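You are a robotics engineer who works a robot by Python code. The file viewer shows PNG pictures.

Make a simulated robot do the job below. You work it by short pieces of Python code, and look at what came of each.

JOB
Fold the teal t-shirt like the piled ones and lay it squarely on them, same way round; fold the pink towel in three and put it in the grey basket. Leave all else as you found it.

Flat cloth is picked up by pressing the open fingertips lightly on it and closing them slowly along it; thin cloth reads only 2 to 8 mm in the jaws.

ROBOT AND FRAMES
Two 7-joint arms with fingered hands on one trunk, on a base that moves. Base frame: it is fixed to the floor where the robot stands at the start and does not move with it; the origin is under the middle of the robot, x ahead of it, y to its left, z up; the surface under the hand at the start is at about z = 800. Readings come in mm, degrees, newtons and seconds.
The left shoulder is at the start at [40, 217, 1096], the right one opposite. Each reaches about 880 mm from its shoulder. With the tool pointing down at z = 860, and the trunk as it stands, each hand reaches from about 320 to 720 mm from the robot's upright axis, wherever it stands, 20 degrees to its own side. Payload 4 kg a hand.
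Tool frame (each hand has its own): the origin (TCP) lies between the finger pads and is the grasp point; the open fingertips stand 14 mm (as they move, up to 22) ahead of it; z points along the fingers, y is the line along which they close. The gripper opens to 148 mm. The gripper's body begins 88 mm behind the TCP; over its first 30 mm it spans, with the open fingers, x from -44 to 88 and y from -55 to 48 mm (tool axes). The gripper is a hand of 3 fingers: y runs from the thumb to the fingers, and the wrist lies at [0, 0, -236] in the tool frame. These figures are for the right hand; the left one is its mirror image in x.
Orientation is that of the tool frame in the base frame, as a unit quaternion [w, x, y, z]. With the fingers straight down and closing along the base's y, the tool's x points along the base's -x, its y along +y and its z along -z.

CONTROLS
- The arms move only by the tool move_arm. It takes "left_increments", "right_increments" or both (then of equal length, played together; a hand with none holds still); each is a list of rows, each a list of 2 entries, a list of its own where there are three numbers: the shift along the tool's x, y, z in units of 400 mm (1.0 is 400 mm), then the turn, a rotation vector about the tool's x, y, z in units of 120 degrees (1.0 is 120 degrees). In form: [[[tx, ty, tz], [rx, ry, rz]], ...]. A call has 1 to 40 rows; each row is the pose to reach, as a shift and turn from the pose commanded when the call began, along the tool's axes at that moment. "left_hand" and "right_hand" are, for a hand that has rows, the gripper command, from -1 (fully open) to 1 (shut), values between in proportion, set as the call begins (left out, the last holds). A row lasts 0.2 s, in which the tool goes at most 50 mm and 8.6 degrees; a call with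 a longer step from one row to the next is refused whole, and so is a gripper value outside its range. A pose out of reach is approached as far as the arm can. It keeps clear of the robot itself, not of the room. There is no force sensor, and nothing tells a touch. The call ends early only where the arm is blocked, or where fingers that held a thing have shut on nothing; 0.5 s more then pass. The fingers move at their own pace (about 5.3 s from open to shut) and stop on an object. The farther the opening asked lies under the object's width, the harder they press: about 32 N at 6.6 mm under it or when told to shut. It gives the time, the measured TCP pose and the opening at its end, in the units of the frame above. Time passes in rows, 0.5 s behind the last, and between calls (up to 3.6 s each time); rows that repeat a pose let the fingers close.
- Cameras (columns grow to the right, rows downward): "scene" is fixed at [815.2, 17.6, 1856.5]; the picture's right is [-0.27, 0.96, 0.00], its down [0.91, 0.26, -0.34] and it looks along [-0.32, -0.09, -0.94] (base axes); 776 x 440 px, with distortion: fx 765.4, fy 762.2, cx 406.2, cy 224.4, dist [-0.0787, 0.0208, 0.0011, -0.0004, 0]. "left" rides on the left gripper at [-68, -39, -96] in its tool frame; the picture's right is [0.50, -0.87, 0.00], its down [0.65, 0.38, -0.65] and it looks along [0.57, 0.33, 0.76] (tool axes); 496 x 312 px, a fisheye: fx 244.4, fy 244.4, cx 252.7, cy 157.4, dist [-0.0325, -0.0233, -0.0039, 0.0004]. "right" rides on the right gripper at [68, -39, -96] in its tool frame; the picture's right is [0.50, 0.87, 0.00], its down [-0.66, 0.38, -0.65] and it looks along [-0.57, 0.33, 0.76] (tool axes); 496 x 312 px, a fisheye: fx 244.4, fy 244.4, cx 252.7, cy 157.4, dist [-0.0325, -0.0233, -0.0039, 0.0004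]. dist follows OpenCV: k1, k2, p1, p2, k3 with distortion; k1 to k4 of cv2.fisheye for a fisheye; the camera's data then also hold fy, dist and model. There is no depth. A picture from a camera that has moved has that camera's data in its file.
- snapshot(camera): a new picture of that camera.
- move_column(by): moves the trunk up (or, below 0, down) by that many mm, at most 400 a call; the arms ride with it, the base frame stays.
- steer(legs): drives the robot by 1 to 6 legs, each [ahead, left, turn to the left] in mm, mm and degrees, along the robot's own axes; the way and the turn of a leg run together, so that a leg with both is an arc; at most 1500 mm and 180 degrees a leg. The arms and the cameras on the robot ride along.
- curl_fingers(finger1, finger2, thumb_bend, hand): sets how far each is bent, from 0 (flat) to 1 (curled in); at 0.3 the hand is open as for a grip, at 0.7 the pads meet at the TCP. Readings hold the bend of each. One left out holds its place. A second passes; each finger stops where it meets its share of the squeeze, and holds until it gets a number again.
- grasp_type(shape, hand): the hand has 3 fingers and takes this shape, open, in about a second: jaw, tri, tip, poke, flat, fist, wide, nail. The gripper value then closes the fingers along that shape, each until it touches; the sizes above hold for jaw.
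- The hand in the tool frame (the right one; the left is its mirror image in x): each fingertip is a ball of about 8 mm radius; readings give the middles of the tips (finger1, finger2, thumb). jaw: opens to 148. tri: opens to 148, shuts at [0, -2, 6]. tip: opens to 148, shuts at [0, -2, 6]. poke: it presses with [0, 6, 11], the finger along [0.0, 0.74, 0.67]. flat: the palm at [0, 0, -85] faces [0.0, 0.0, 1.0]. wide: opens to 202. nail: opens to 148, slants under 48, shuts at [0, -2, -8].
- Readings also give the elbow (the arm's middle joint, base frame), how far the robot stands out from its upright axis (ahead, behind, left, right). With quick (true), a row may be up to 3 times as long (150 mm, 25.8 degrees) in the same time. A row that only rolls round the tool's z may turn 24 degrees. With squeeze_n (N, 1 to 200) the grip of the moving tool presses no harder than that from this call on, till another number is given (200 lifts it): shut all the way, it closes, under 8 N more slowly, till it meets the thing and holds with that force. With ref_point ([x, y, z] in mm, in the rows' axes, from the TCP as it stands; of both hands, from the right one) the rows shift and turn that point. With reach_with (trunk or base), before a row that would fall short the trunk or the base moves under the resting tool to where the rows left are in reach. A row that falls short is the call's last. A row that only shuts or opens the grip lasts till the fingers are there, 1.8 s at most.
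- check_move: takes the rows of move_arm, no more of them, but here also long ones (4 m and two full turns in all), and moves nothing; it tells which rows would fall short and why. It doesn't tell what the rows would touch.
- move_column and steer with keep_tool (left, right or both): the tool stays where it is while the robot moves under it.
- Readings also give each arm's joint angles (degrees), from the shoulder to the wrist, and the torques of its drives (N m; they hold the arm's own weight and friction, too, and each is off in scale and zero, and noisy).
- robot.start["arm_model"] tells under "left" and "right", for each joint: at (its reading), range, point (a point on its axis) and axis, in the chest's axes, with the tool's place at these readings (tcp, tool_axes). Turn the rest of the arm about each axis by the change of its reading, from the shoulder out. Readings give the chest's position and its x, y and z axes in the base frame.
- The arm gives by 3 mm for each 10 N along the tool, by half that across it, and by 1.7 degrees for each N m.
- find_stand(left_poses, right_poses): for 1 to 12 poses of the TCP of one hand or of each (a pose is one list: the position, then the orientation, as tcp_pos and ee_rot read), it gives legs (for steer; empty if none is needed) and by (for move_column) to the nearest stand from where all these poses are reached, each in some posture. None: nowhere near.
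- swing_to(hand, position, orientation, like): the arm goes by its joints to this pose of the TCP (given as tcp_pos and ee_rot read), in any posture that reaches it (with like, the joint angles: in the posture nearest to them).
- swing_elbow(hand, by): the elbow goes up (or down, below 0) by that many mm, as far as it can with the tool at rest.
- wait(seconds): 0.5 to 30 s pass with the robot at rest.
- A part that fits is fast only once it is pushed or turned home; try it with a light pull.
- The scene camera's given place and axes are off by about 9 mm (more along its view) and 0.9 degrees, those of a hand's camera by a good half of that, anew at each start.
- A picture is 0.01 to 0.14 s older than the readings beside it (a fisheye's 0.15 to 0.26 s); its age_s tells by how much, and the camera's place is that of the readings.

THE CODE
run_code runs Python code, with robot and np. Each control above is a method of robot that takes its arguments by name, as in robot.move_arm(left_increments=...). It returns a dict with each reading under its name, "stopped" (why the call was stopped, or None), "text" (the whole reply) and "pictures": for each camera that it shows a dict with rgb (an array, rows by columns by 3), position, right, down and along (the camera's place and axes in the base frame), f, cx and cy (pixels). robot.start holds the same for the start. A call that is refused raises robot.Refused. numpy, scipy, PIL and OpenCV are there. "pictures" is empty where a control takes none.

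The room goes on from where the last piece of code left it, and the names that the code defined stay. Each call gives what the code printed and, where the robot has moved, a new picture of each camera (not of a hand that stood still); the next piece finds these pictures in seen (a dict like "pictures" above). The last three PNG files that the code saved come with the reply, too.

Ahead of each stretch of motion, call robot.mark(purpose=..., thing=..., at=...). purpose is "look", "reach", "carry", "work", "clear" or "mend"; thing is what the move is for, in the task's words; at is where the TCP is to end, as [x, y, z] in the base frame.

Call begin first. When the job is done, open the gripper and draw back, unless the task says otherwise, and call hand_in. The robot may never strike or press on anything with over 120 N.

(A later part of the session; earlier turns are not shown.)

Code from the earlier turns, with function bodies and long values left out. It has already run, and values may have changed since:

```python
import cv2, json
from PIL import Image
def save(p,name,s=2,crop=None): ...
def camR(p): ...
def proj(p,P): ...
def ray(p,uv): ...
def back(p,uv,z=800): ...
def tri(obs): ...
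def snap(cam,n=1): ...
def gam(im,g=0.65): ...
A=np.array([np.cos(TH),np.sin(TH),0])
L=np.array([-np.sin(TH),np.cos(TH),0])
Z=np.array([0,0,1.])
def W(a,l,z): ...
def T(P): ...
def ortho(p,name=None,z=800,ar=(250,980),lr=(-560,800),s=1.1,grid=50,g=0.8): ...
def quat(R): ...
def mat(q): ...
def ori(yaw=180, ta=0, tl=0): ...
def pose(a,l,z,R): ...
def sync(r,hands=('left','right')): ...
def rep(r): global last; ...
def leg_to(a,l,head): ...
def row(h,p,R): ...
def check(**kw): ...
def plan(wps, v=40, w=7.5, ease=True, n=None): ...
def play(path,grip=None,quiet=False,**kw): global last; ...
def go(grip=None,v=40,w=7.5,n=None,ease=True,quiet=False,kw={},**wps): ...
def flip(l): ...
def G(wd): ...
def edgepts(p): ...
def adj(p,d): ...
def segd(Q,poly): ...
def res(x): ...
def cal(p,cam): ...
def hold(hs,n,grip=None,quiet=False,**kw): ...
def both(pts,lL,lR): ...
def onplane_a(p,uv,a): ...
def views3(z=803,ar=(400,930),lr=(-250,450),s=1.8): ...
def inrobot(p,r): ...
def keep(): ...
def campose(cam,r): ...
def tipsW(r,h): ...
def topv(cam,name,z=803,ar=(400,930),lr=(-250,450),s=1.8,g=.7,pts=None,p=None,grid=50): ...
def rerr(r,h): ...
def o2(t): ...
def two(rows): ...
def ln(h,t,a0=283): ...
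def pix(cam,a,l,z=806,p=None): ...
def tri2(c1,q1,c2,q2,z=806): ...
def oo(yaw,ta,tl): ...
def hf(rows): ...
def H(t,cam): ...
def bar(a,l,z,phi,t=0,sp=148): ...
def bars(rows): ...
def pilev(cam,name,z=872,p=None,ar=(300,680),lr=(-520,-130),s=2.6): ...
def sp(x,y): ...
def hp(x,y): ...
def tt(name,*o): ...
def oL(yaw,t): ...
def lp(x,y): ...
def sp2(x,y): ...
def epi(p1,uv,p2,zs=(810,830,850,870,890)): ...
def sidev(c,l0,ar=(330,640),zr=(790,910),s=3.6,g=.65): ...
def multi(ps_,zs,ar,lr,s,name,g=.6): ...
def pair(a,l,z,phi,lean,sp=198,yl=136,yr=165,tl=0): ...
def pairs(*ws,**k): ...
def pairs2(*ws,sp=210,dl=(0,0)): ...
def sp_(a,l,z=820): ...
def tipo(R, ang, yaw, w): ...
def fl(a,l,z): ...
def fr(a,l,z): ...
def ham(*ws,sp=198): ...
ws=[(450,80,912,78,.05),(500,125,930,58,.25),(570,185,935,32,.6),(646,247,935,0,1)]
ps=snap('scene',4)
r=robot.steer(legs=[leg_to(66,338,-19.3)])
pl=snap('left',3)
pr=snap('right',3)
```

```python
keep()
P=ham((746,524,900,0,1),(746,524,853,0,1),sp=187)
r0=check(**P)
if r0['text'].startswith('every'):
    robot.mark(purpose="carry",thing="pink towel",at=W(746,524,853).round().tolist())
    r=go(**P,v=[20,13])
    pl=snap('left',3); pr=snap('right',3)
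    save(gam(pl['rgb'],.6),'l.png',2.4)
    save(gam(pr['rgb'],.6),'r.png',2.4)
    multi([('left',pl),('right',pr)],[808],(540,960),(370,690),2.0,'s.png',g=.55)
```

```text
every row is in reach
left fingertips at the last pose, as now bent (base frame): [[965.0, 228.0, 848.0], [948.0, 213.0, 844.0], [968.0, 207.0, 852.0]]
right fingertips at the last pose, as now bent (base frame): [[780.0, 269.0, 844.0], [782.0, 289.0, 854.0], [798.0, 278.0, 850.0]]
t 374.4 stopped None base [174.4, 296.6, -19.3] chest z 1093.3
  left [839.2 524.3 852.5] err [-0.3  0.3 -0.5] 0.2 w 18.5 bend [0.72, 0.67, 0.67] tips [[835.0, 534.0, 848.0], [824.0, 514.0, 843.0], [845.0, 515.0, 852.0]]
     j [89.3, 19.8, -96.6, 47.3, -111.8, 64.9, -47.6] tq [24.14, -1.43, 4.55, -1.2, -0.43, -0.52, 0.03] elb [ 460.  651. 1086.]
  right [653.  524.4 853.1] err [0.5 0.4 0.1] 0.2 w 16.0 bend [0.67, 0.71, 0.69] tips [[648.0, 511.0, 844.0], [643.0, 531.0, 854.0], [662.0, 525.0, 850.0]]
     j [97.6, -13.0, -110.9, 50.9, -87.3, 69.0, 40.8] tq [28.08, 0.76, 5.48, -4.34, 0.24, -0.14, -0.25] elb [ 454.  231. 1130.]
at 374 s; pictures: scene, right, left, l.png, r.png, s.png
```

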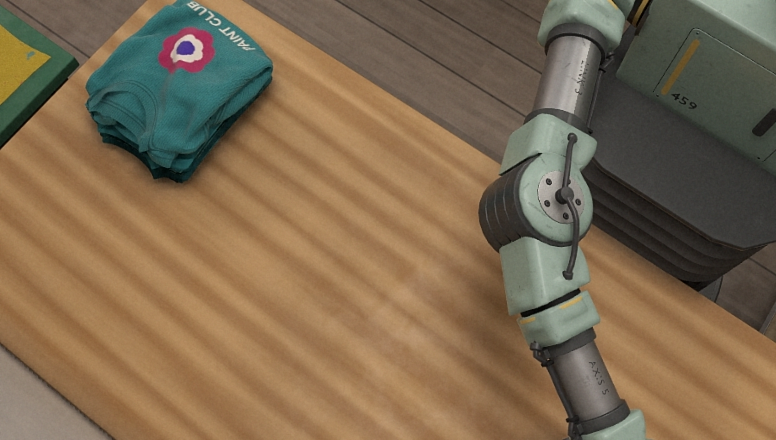

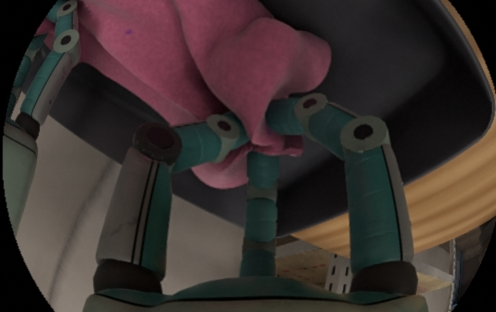

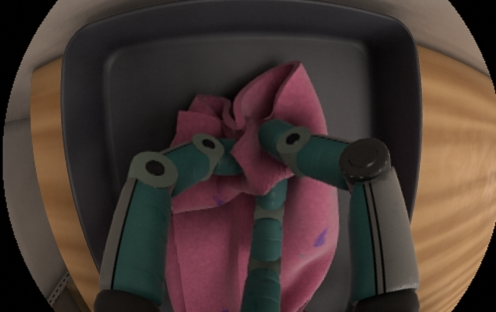

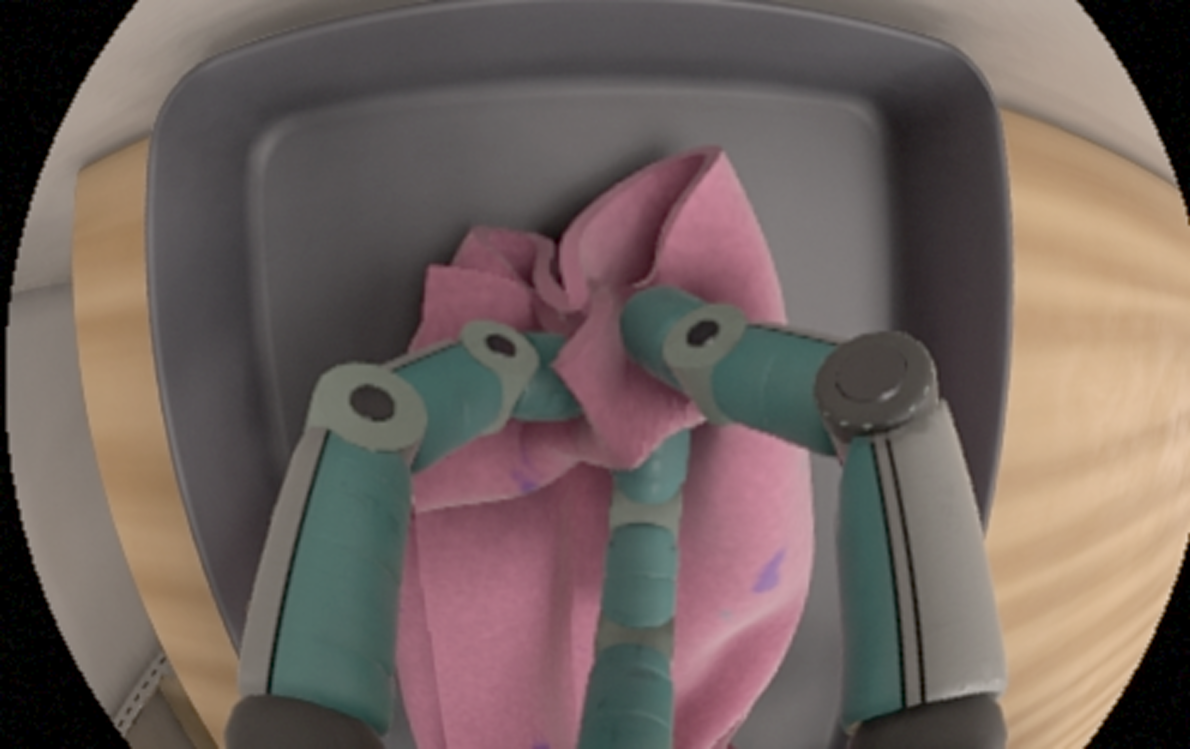

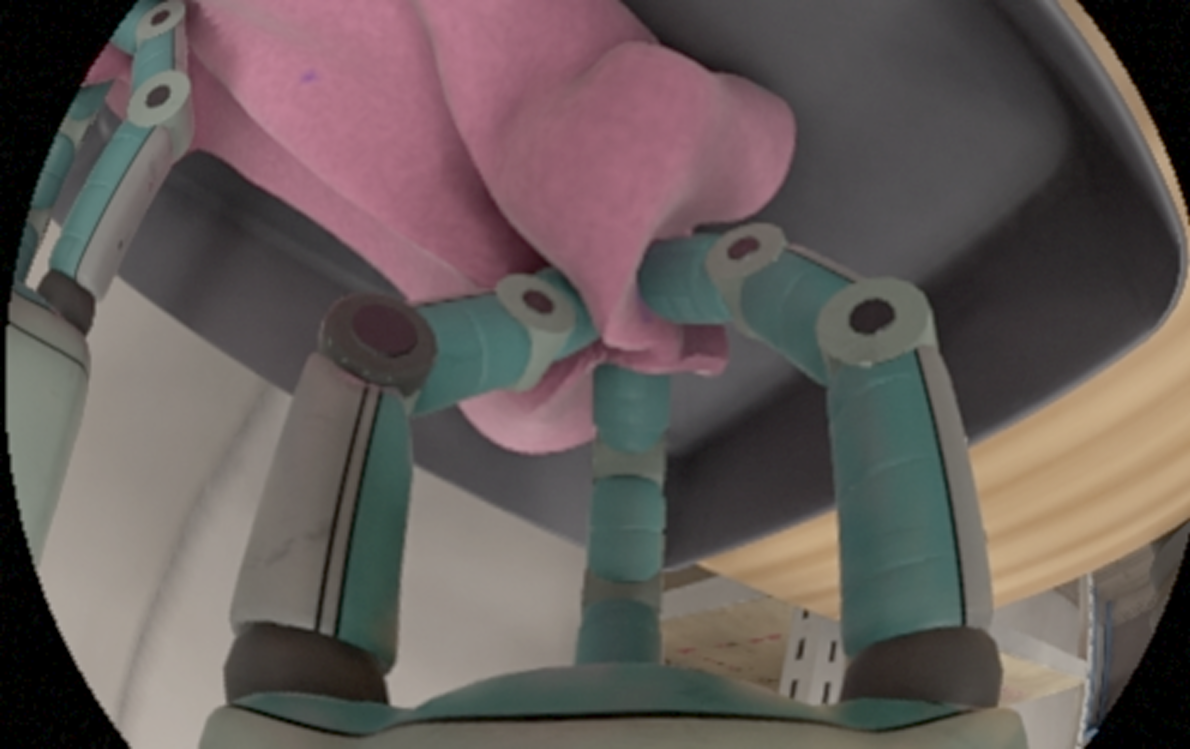

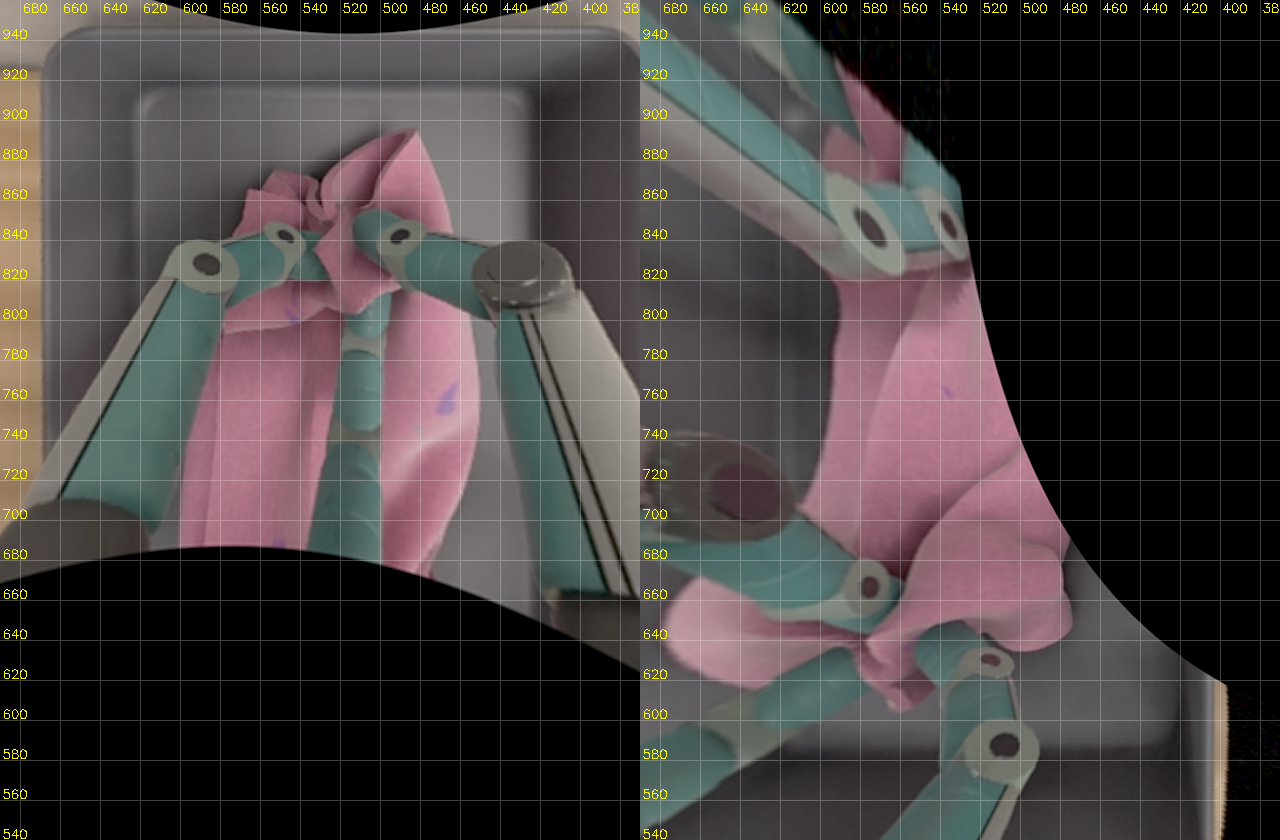

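```python
keep()
robot.mark(purpose="clear",thing="pink towel",at=W(735,524,960).round().tolist())
P=ham((746,524,856,0,1),sp=213)
P2=ham((745,524,895,0,1),(738,520,965,0,1),sp=216)
r0=check(left=P['left']+P2['left'],right=P['right']+P2['right'])
if r0['text'].startswith('every'):
    go(**P,n=9,ease=False,grip=G(68),quiet=True)
    r=go(**P2,v=[16,30])
    pl=snap('left',4); pr=snap('right',4)
    save(gam(pl['rgb'],.6),'l.png',2.4)
    save(gam(pr['rgb'],.6),'r.png',2.4)
    multi([('left',pl),('right',pr)],[818],(540,960),(370,690),2.0,'s.png',g=.55)
```

```text
every row is in reach
left fingertips at the last pose, as now bent (base frame): [[970.0, 221.0, 960.0], [953.0, 207.0, 956.0], [973.0, 201.0, 964.0]]
right fingertips at the last pose, as now bent (base frame): [[758.0, 272.0, 956.0], [760.0, 293.0, 966.0], [775.0, 281.0, 962.0]]
t 379.0 stopped None base [174.4, 296.6, -19.3] chest z 1093.2
  left [846.2 520.3 964.8] err [ 0.2  0.3 -0.2] 0.3 w 69.8 bend [0.51, 0.51, 0.51] tips [[868.0, 557.0, 967.0], [812.0, 518.0, 939.0], [866.0, 484.0, 974.0]]
     j [99.4, 16.7, -96.8, 40.7, -108.2, 76.0, -56.6] tq [25.03, -0.95, 3.95, -1.58, -0.33, -0.36, 0.12] elb [ 460.  632. 1149.]
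  right [629.9 520.2 965. ] err [-0.1  0.2  0. ] 0.1 w 68.8 bend [0.51, 0.51, 0.51] tips [[610.0, 486.0, 946.0], [609.0, 558.0, 967.0], [672.0, 522.0, 965.0]]
     j [109.8, -10.0, -106.8, 57.8, -84.3, 77.1, 41.8] tq [27.12, 4.59, 5.22, -5.33, -0.04, -0.19, -0.21] elb [ 442.  213. 1206.]
at 379 s; pictures: scene, right, left, l.png, r.png, s.png
```

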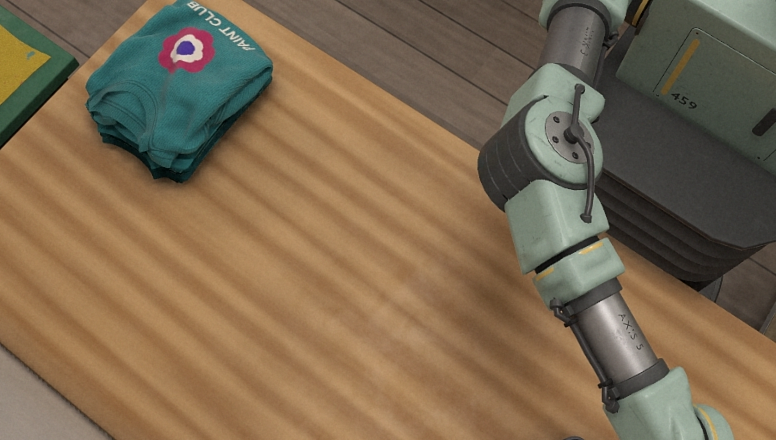

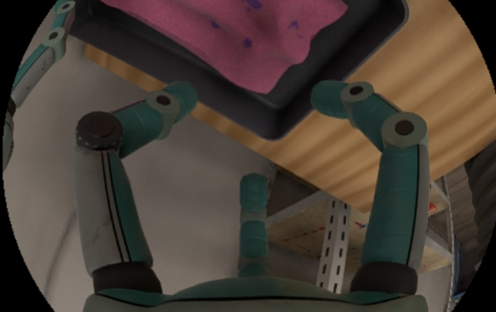

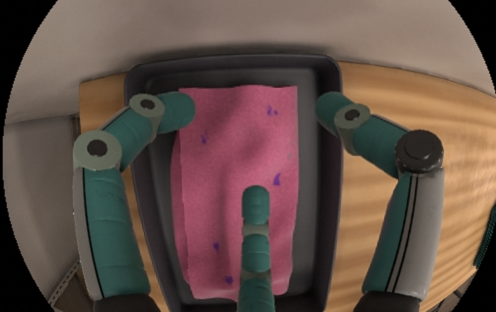

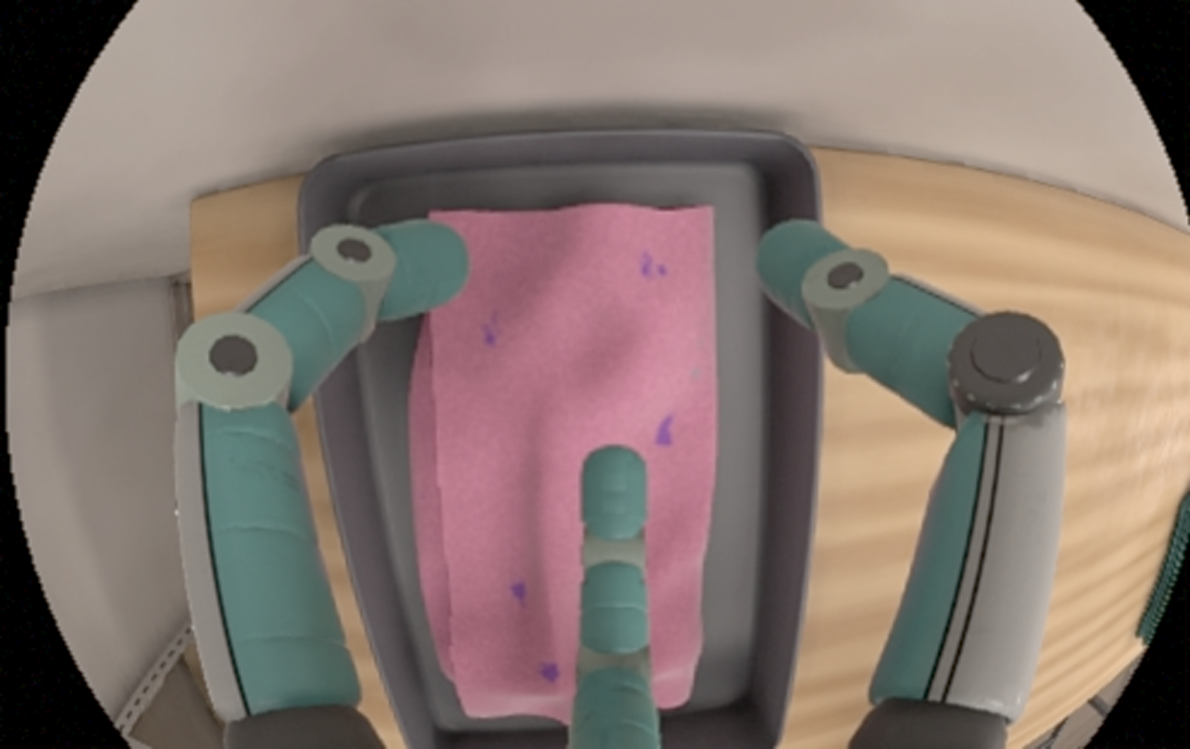

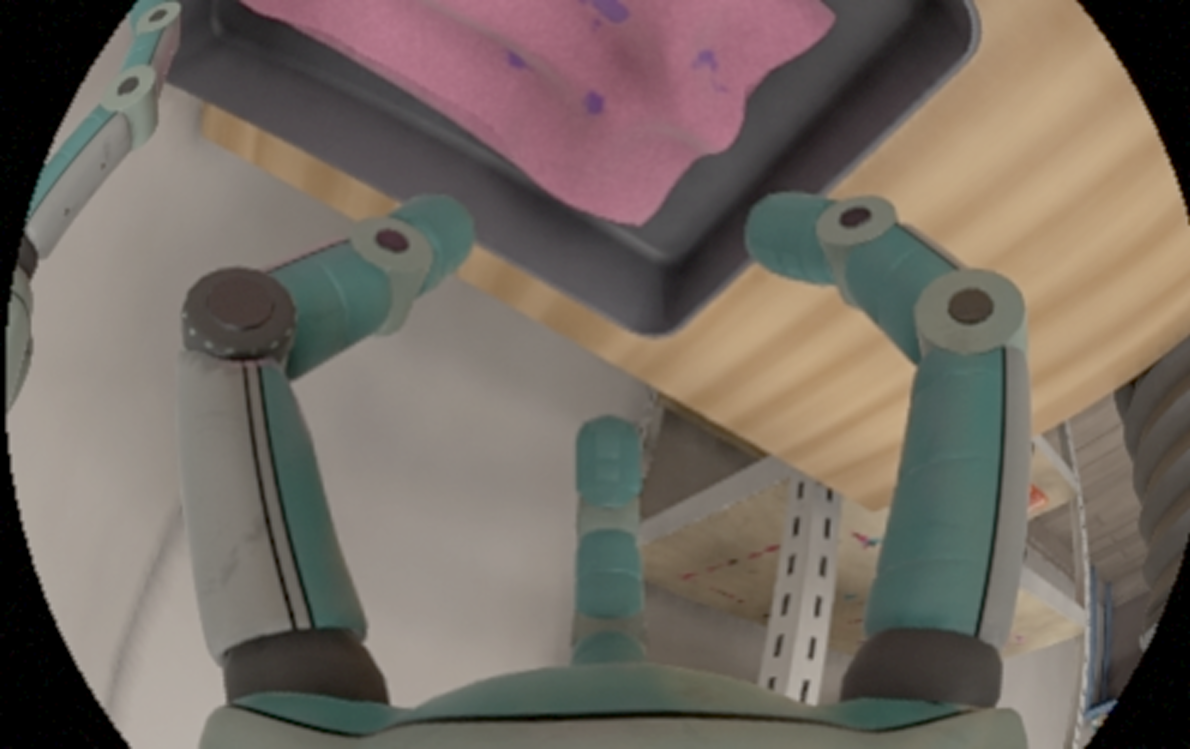

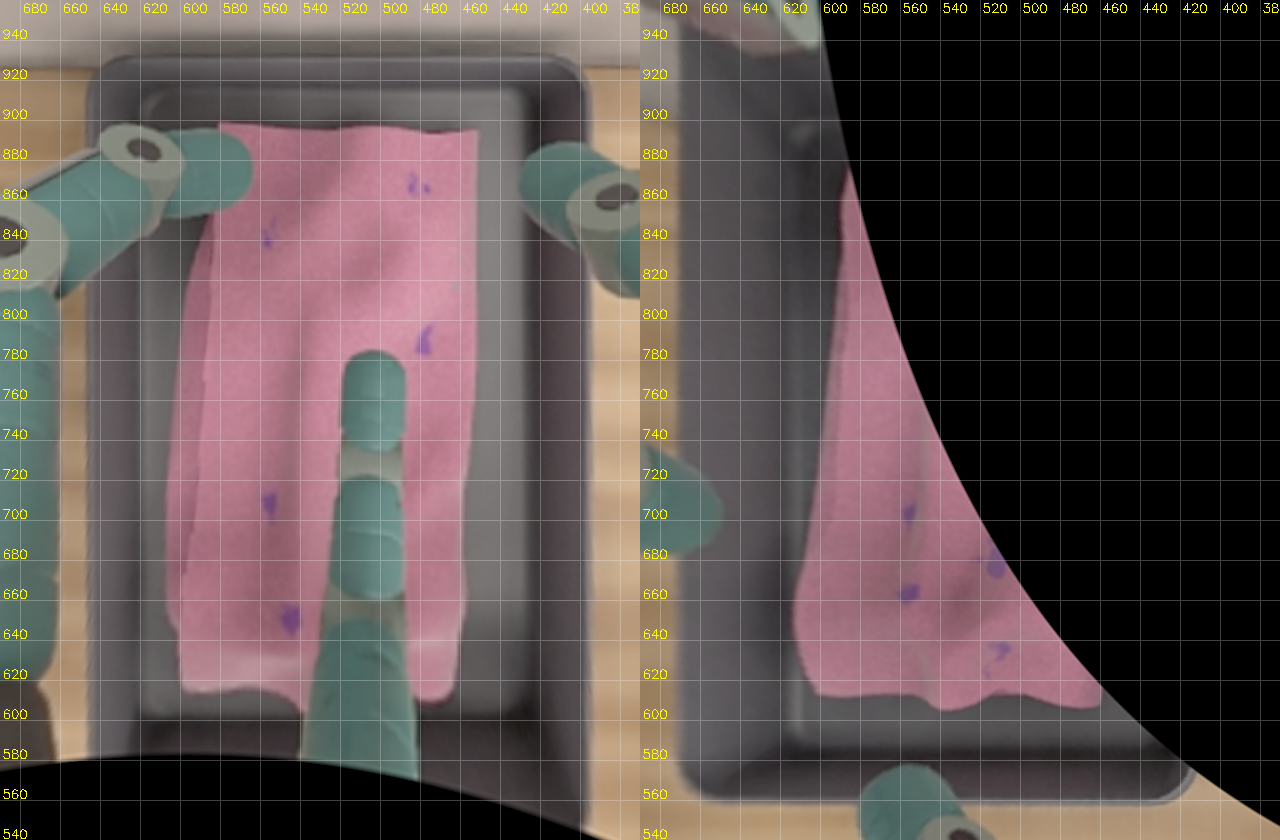

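```python
keep()
pl=snap('left',8); pr=snap('right',8)
cl=cal(pl,'left'); cr=cal(pr,'right')
tt('spot1',(cl,np.array([518,591])/2.4),(cr,np.array([516,60])/2.4))
tt('spot2',(cl,np.array([549,672])/2.4),(cr,np.array([595,103])/2.4))
tt('near left corner',(cl,np.array([468,715])/2.4),(cr,np.array([642,226])/2.4))
save(gam(pl['rgb'],.75),'l.png',4.4,crop=(110,45,360,312))
save(gam(pr['rgb'],.6),'r.png',4,crop=(70,0,420,150))
ps=snap('scene',5)
s0=robot.start['pictures']['scene']['rgb']
save(np.r_[gam(s0,.7)[420:440,545:605],gam(H(271.2,'scene')['rgb'],.7)[420:440,545:605],gam(ps['rgb'],.7)[420:440,545:605]],'s.png',10)
```

```text
spot1 [704. 557. 813.] [[-0.7, 0.6], [0.1, -1.0]]
spot2 [663. 545. 834.] [[-0.7, 0.7], [0.1, -1.3]]
near left corner [613. 600. 817.] [[-0.9, 1.0], [0.2, -1.8]]
at 379 s; pictures: l.png, r.png, s.png
```

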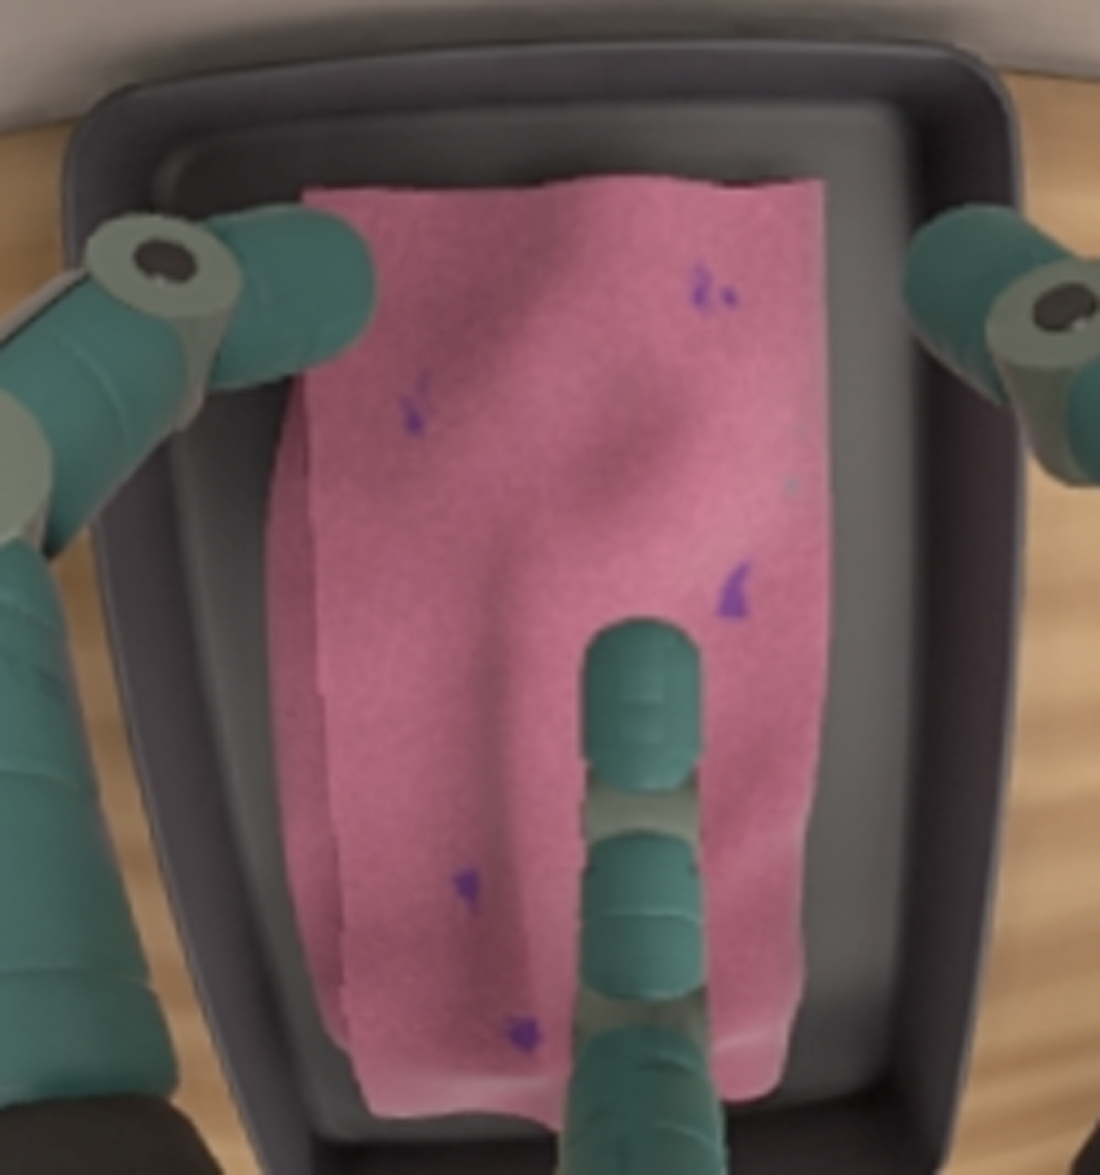

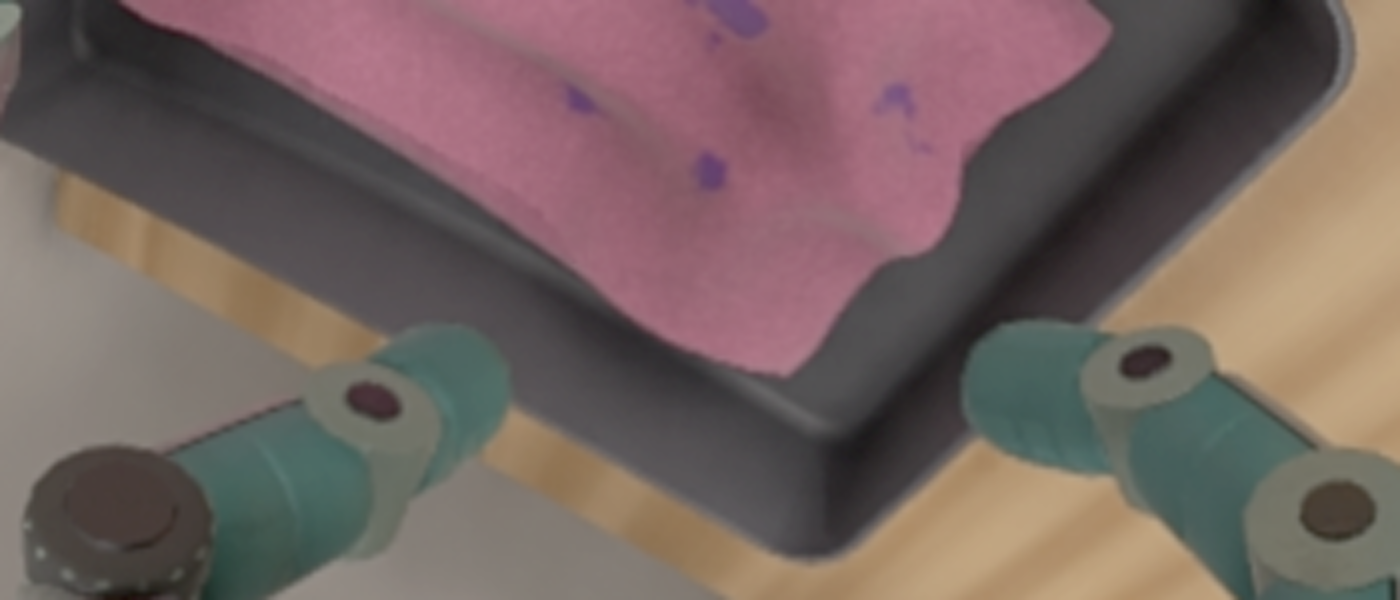

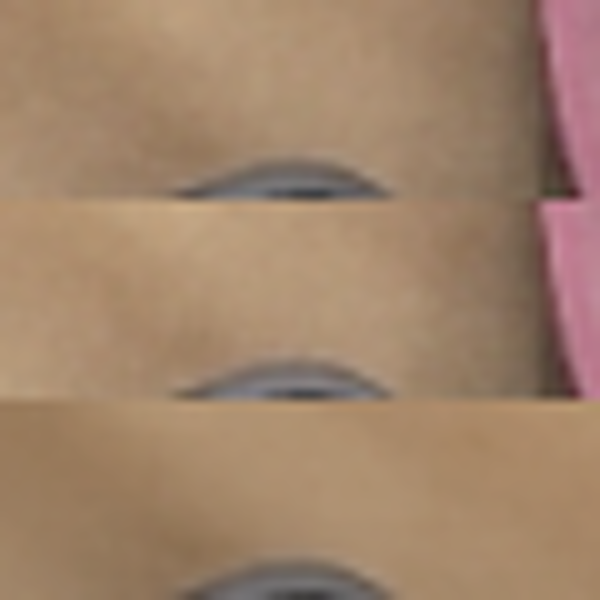

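```python
def hit_a(c,uv,a):
    d=T(ray(c,np.array([uv],float))[0]); p=T(np.array(c['position'])); return (p+d*(a-p[0])/d[0]).round(0)
print(T(np.array(cr['position'])),T(np.array(cl['position'])))
for a in (608,613,618):
    print(a,[hit_a(cr,(70+x/4,y/4),a).tolist() for x,y in [(785,376),(880,268),(925,254),(958,205),(965,150),(1005,118),(1110,35)]])
tt('near right corner',(cl,np.array([110+775/4.4,45+1095/4.4])),(cr,np.array([70+1110/4,35/4])))
# dense stereo on the towel's near half, left vs right camera
zs=np.arange(804,862,2.); ar=(605,760); lr=(450,610); s=1.0
def pat(c,z): 
    aa=np.arange(ar[1],ar[0],-1/s); ll=np.arange(lr[1],lr[0],-1/s); AA,LL=np.meshgrid(aa,ll,indexing='ij')
    uv=proj(c,(AA[...,None]*A+LL[...,None]*L+z*Z).reshape(-1,3)).reshape(AA.shape+(2,)).astype(np.float32)
    return cv2.remap(c['rgb'],uv[...,0],uv[...,1],cv2.INTER_CUBIC)
Image.fromarray(cv2.resize(gam(np.concatenate([np.concatenate([pat(cl,z),pat(cr,z)],0) for z in (815,828,840)],1),.7),None,fx=2.8,fy=2.8,interpolation=cv2.INTER_CUBIC)).save('s.png')
```

```text
[ 656.07545807  427.11620906 1044.78244248] [ 869.97754715  529.75588581 1081.13206023]
608 [[608.0, 623.0, 792.0], [608.0, 563.0, 800.0], [608.0, 535.0, 832.0], [608.0, 522.0, 824.0], [608.0, 523.0, 784.0], [608.0, 503.0, 798.0], [608.0, 461.0, 825.0]]
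613 [[613.0, 602.0, 818.0], [613.0, 549.0, 826.0], [613.0, 524.0, 855.0], [613.0, 512.0, 847.0], [613.0, 513.0, 811.0], [613.0, 496.0, 824.0], [613.0, 458.0, 848.0]]
618 [[618.0, 582.0, 844.0], [618.0, 535.0, 851.0], [618.0, 512.0, 877.0], [618.0, 502.0, 870.0], [618.0, 503.0, 838.0], [618.0, 488.0, 849.0], [618.0, 454.0, 871.0]]
near right corner [606. 463. 815.] [[0.1, -0.1], [0.0, 0.2]]
at 379 s; pictures: s.png
```

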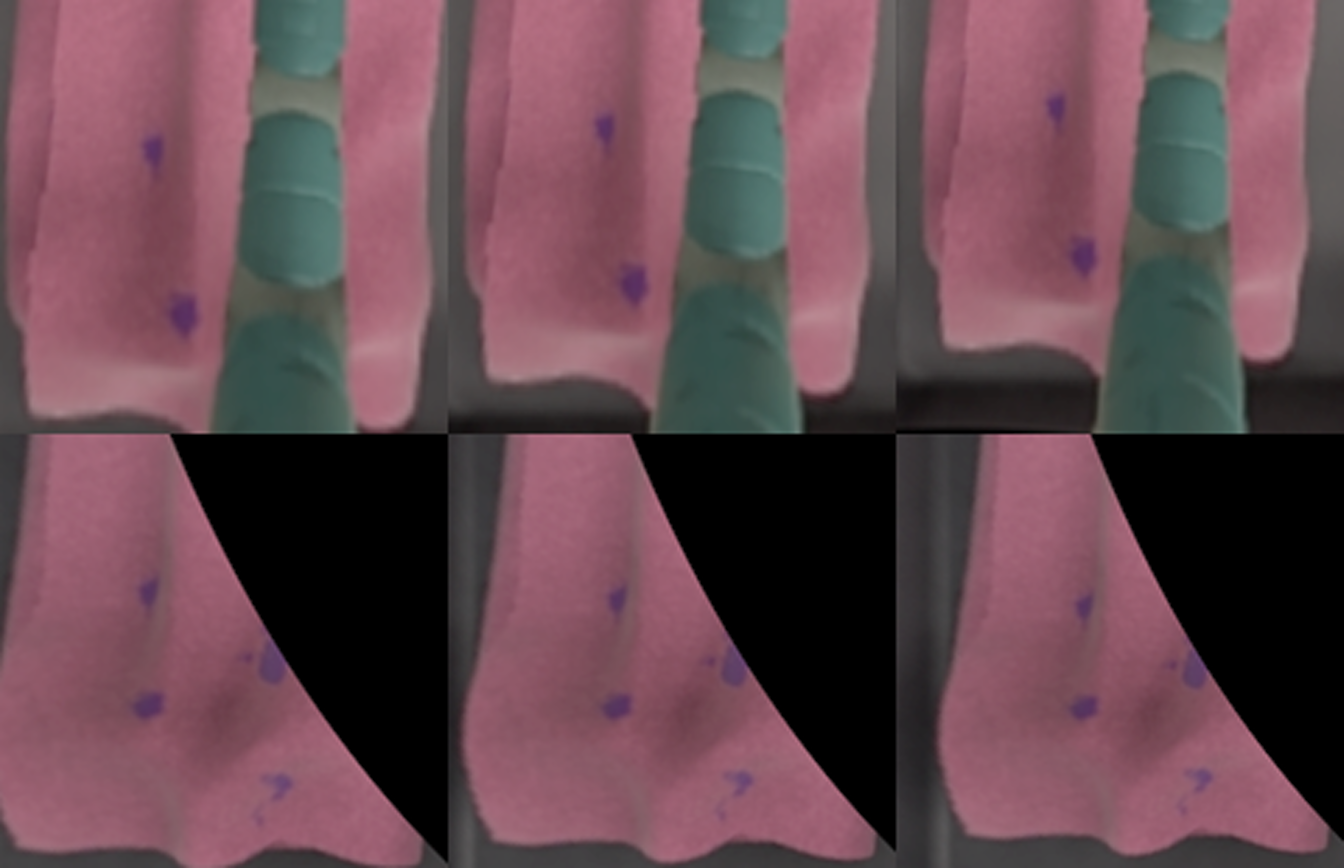

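```python
def astride(R,a,l,z,w):   # TCP that puts the two near fingertips (yaw 180) at a, l+-, z
    o=(tipo(R,120,180,w)+tipo(R,240,180,w))/2
    return tuple(np.array([a,l,z])-o)+(R,)
RLs=ori(180,30,0)
wl=[(850,518,910,ori(158,30,-3)),astride(RLs,856,516,850,44),astride(RLs,856,516,818,44)]
wr=[(622,470,965,ori(180,8,17)),(618,440,960,ori(180,8,15)),(618,435,960,ori(180,8,15))]
print(np.round([w[:3] for w in wl]))
r0=check(left=wl+[astride(RLs,856,516,818,64)],right=wr+wr[-1:])
if r0['text'].startswith('every'):
    robot.mark(purpose="work",thing="pink towel",at=W(*wl[-1][:3]).round().tolist())
    r=go(left=wl,right=wr,v=[30,24,12],w=8,grip={'left':G(44),'right':G(44)})
    save(gam(snap('left',3)['rgb'],.6),'l.png',2.4)
```

```text
[[850. 518. 910.]
 [866. 516. 863.]
 [866. 516. 831.]]
every row is in reach
left fingertips at the last pose, as now bent (base frame): [[989.0, 240.0, 818.0], [965.0, 170.0, 817.0], [1029.0, 187.0, 848.0]]
right fingertips at the last pose, as now bent (base frame): [[698.0, 181.0, 941.0], [720.0, 249.0, 961.0], [768.0, 193.0, 960.0]]
t 381.7 stopped None base [174.4, 296.6, -19.3] chest z 1093.3
  left [866.8 516.3 832.6] err [1.  0.3 2. ] 0.3 w 43.6 bend [0.59, 0.59, 0.58] tips [[857.0, 543.0, 821.0], [858.0, 492.0, 822.0], [896.0, 516.0, 842.0]]
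     j [86.0, 6.7, -94.5, 23.8, -115.4, 65.4, 3.3] tq [19.86, -1.75, 1.6, -0.63, -0.03, -0.09, 0.04] elb [ 471.  568. 1066.]
  right [616.7 434.2 959.7] err [-1.3 -0.8 -0.3] 0.2 w 43.3 bend [0.58, 0.59, 0.58] tips [[603.0, 411.0, 945.0], [602.0, 460.0, 958.0], [647.0, 435.0, 958.0]]
     j [112.4, 3.5, -108.4, 77.1, -86.9, 73.7, 47.7] tq [27.74, 3.28, 6.54, -4.78, -0.12, -0.19, -0.22] elb [ 448.  128. 1225.]
at 382 s; pictures: scene, right, left, l.png
```

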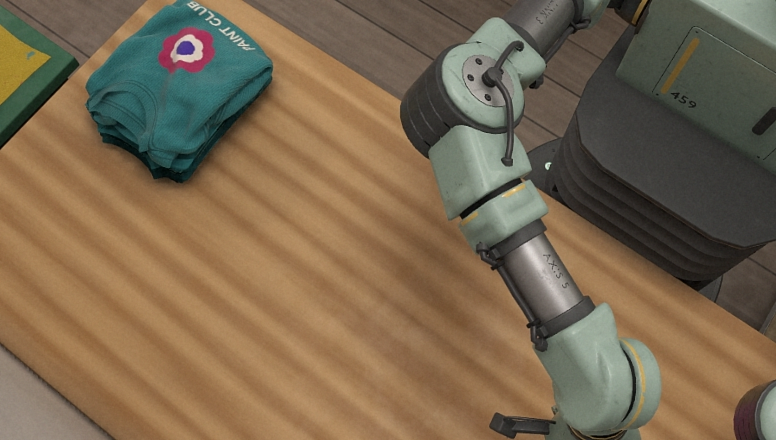

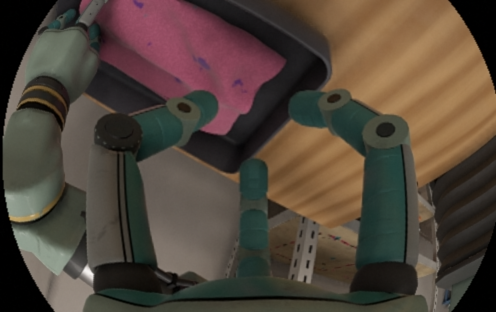

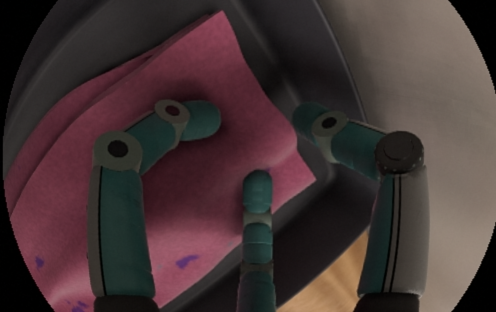

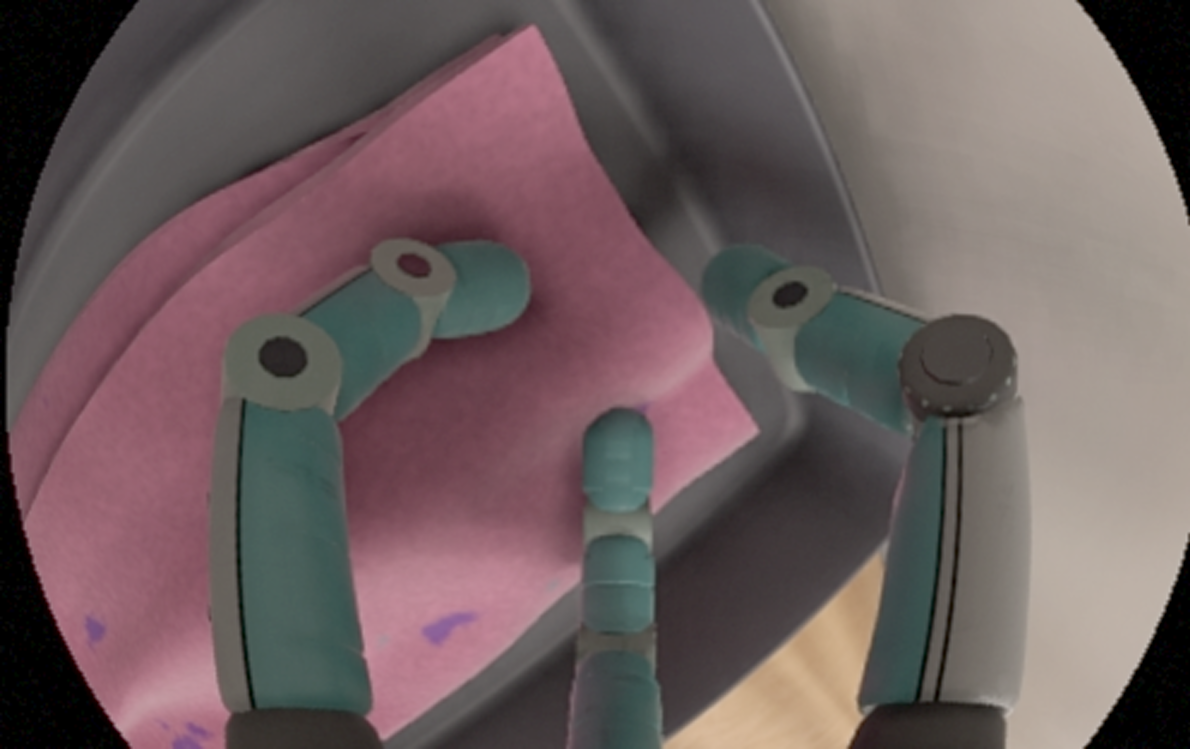

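```python
import inspect
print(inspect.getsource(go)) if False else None
p=snap('scene',1) if False else None
r0=robot.snapshot(camera='scene')
from PIL import Image
Image.fromarray(r0['pictures']['scene']['rgb']).resize((1552,880)).save('s.png')
r1=robot.snapshot(camera='left')
Image.fromarray(r1['pictures']['left']['rgb']).resize((992,624)).save('l.png')
print(r1['text'][:1500])
print(check(left=[astride(RLs,856,516,819,64)])[:300])
```

```text
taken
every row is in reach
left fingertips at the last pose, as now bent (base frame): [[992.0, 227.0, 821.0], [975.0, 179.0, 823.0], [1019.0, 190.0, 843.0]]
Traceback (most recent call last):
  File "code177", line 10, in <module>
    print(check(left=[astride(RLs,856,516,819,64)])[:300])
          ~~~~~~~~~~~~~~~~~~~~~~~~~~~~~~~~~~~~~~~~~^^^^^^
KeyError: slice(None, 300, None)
at 382 s; pictures: scene, s.png, l.png
```

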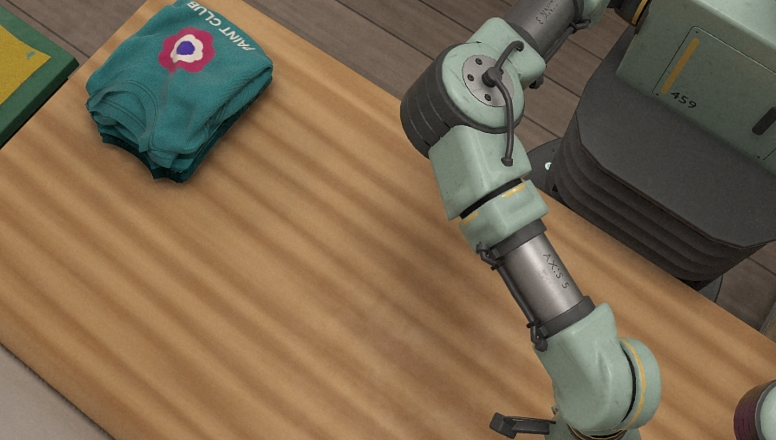

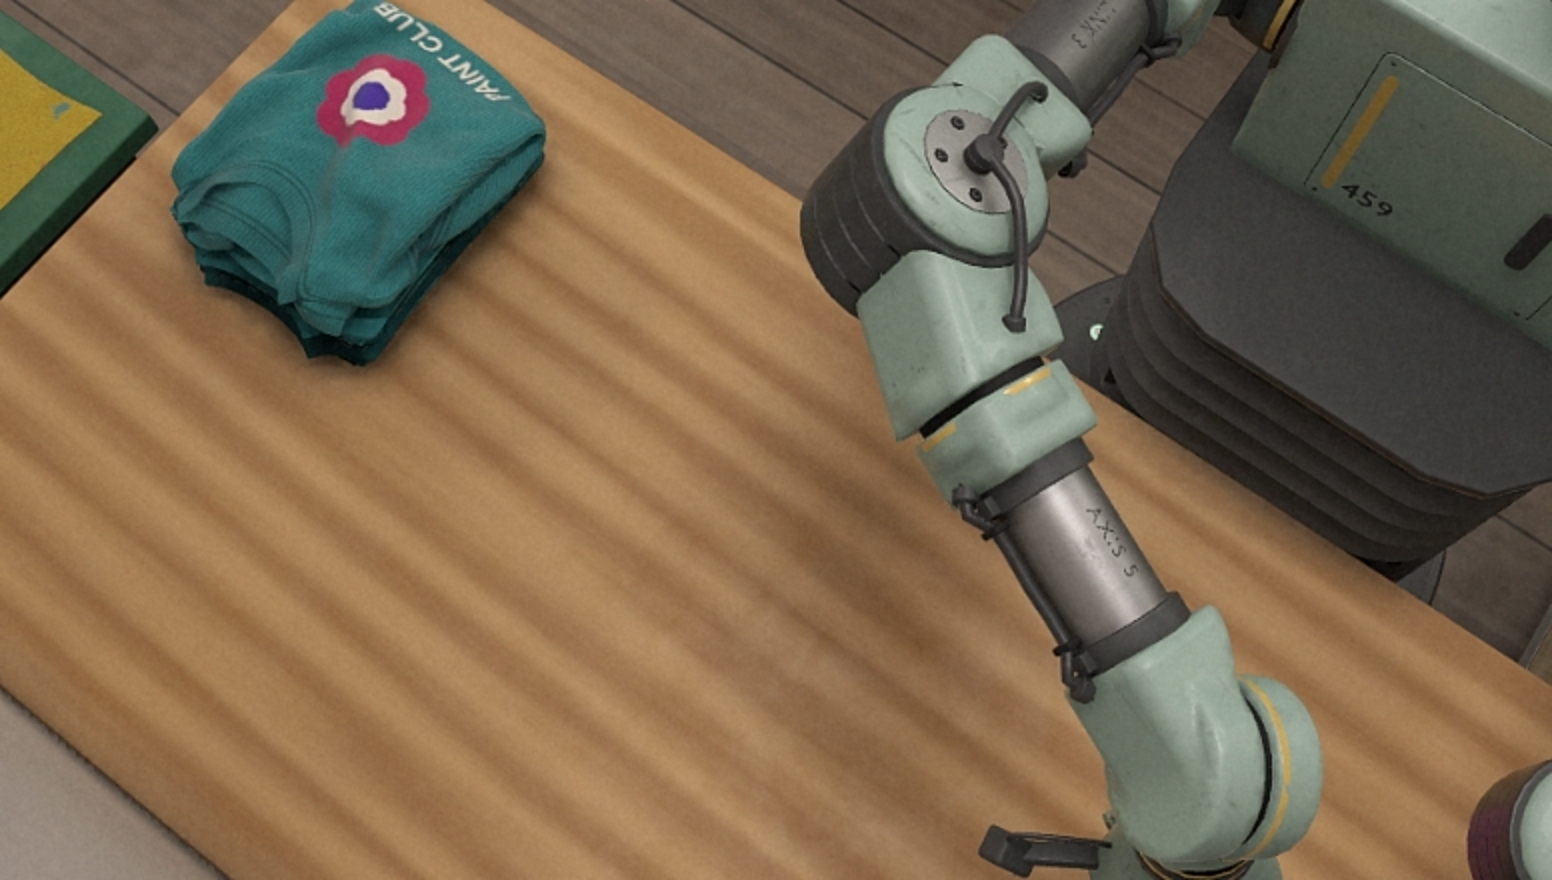

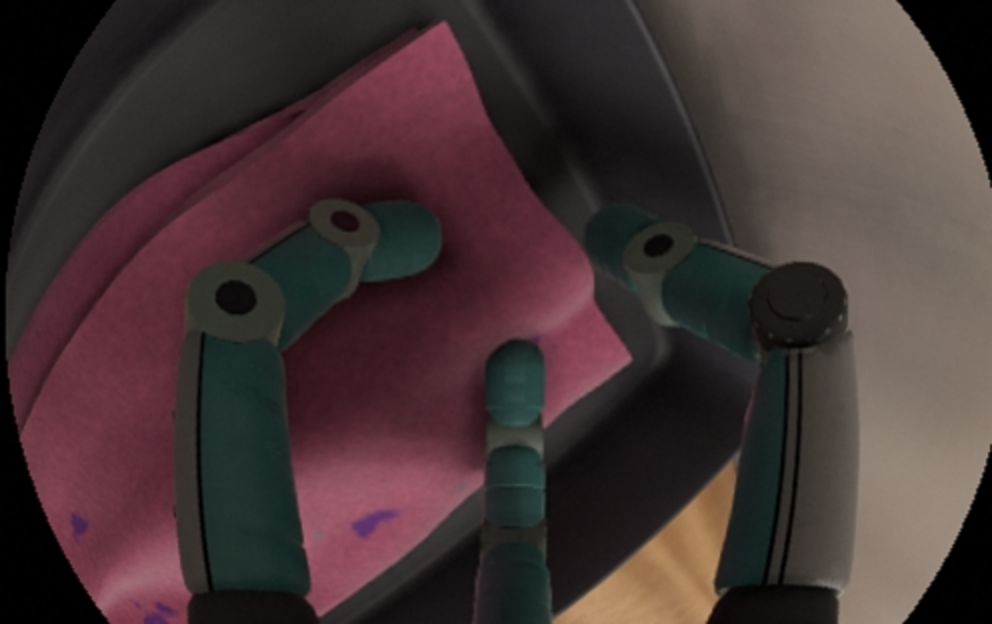

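```python
import inspect
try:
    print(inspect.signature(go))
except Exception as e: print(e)
print(astride(RLs,856,516,819,64)[:3], G(64))
robot.mark(purpose='work',thing='pink towel',at=[float(x) for x in W(*astride(RLs,856,516,819,64)[:3])])
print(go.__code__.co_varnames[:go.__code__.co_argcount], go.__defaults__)
```

```text
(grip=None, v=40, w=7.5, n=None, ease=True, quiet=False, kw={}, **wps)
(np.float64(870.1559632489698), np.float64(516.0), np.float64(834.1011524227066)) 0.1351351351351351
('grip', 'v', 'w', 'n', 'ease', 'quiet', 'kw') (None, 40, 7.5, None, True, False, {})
at 382 s; pictures: none, as the robot has not moved
```

```python
r=go(left=[astride(RLs,856,516,819,64)],grip=G(64),n=5,ease=False)
p1=snap('left',2)
Image.fromarray(gam(p1['rgb'],0.7) if False else p1['rgb']).resize((992,624)).save('l.png')
```

```text
t 383.3 stopped None base [174.4, 296.6, -19.3] chest z 1092.8
  left [870.8 516.8 837.2] err [0.7 0.8 3.1] 0.4 w 66.6 bend [0.51, 0.51, 0.53] tips [[855.0, 554.0, 821.0], [856.0, 479.0, 821.0], [908.0, 516.0, 851.0]]
     j [86.6, 3.1, -98.1, 15.6, -108.3, 64.6, -2.2] tq [19.21, -1.41, 0.86, -0.68, 0.2, 0.02, -0.02] elb [ 471.  545. 1068.]
  right [617.1 434.8 959.9] err [-0.9 -0.2 -0.1] 0.2 w 43.3 bend [0.58, 0.59, 0.58] tips [[603.0, 412.0, 945.0], [602.0, 461.0, 958.0], [648.0, 436.0, 958.0]]
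     j [112.4, 3.4, -108.4, 76.9, -86.8, 73.8, 47.5] tq [28.05, 2.63, 6.51, -5.23, -0.02, -0.17, -0.21] elb [ 448.  128. 1224.]
at 384 s; pictures: scene, left, l.png
```

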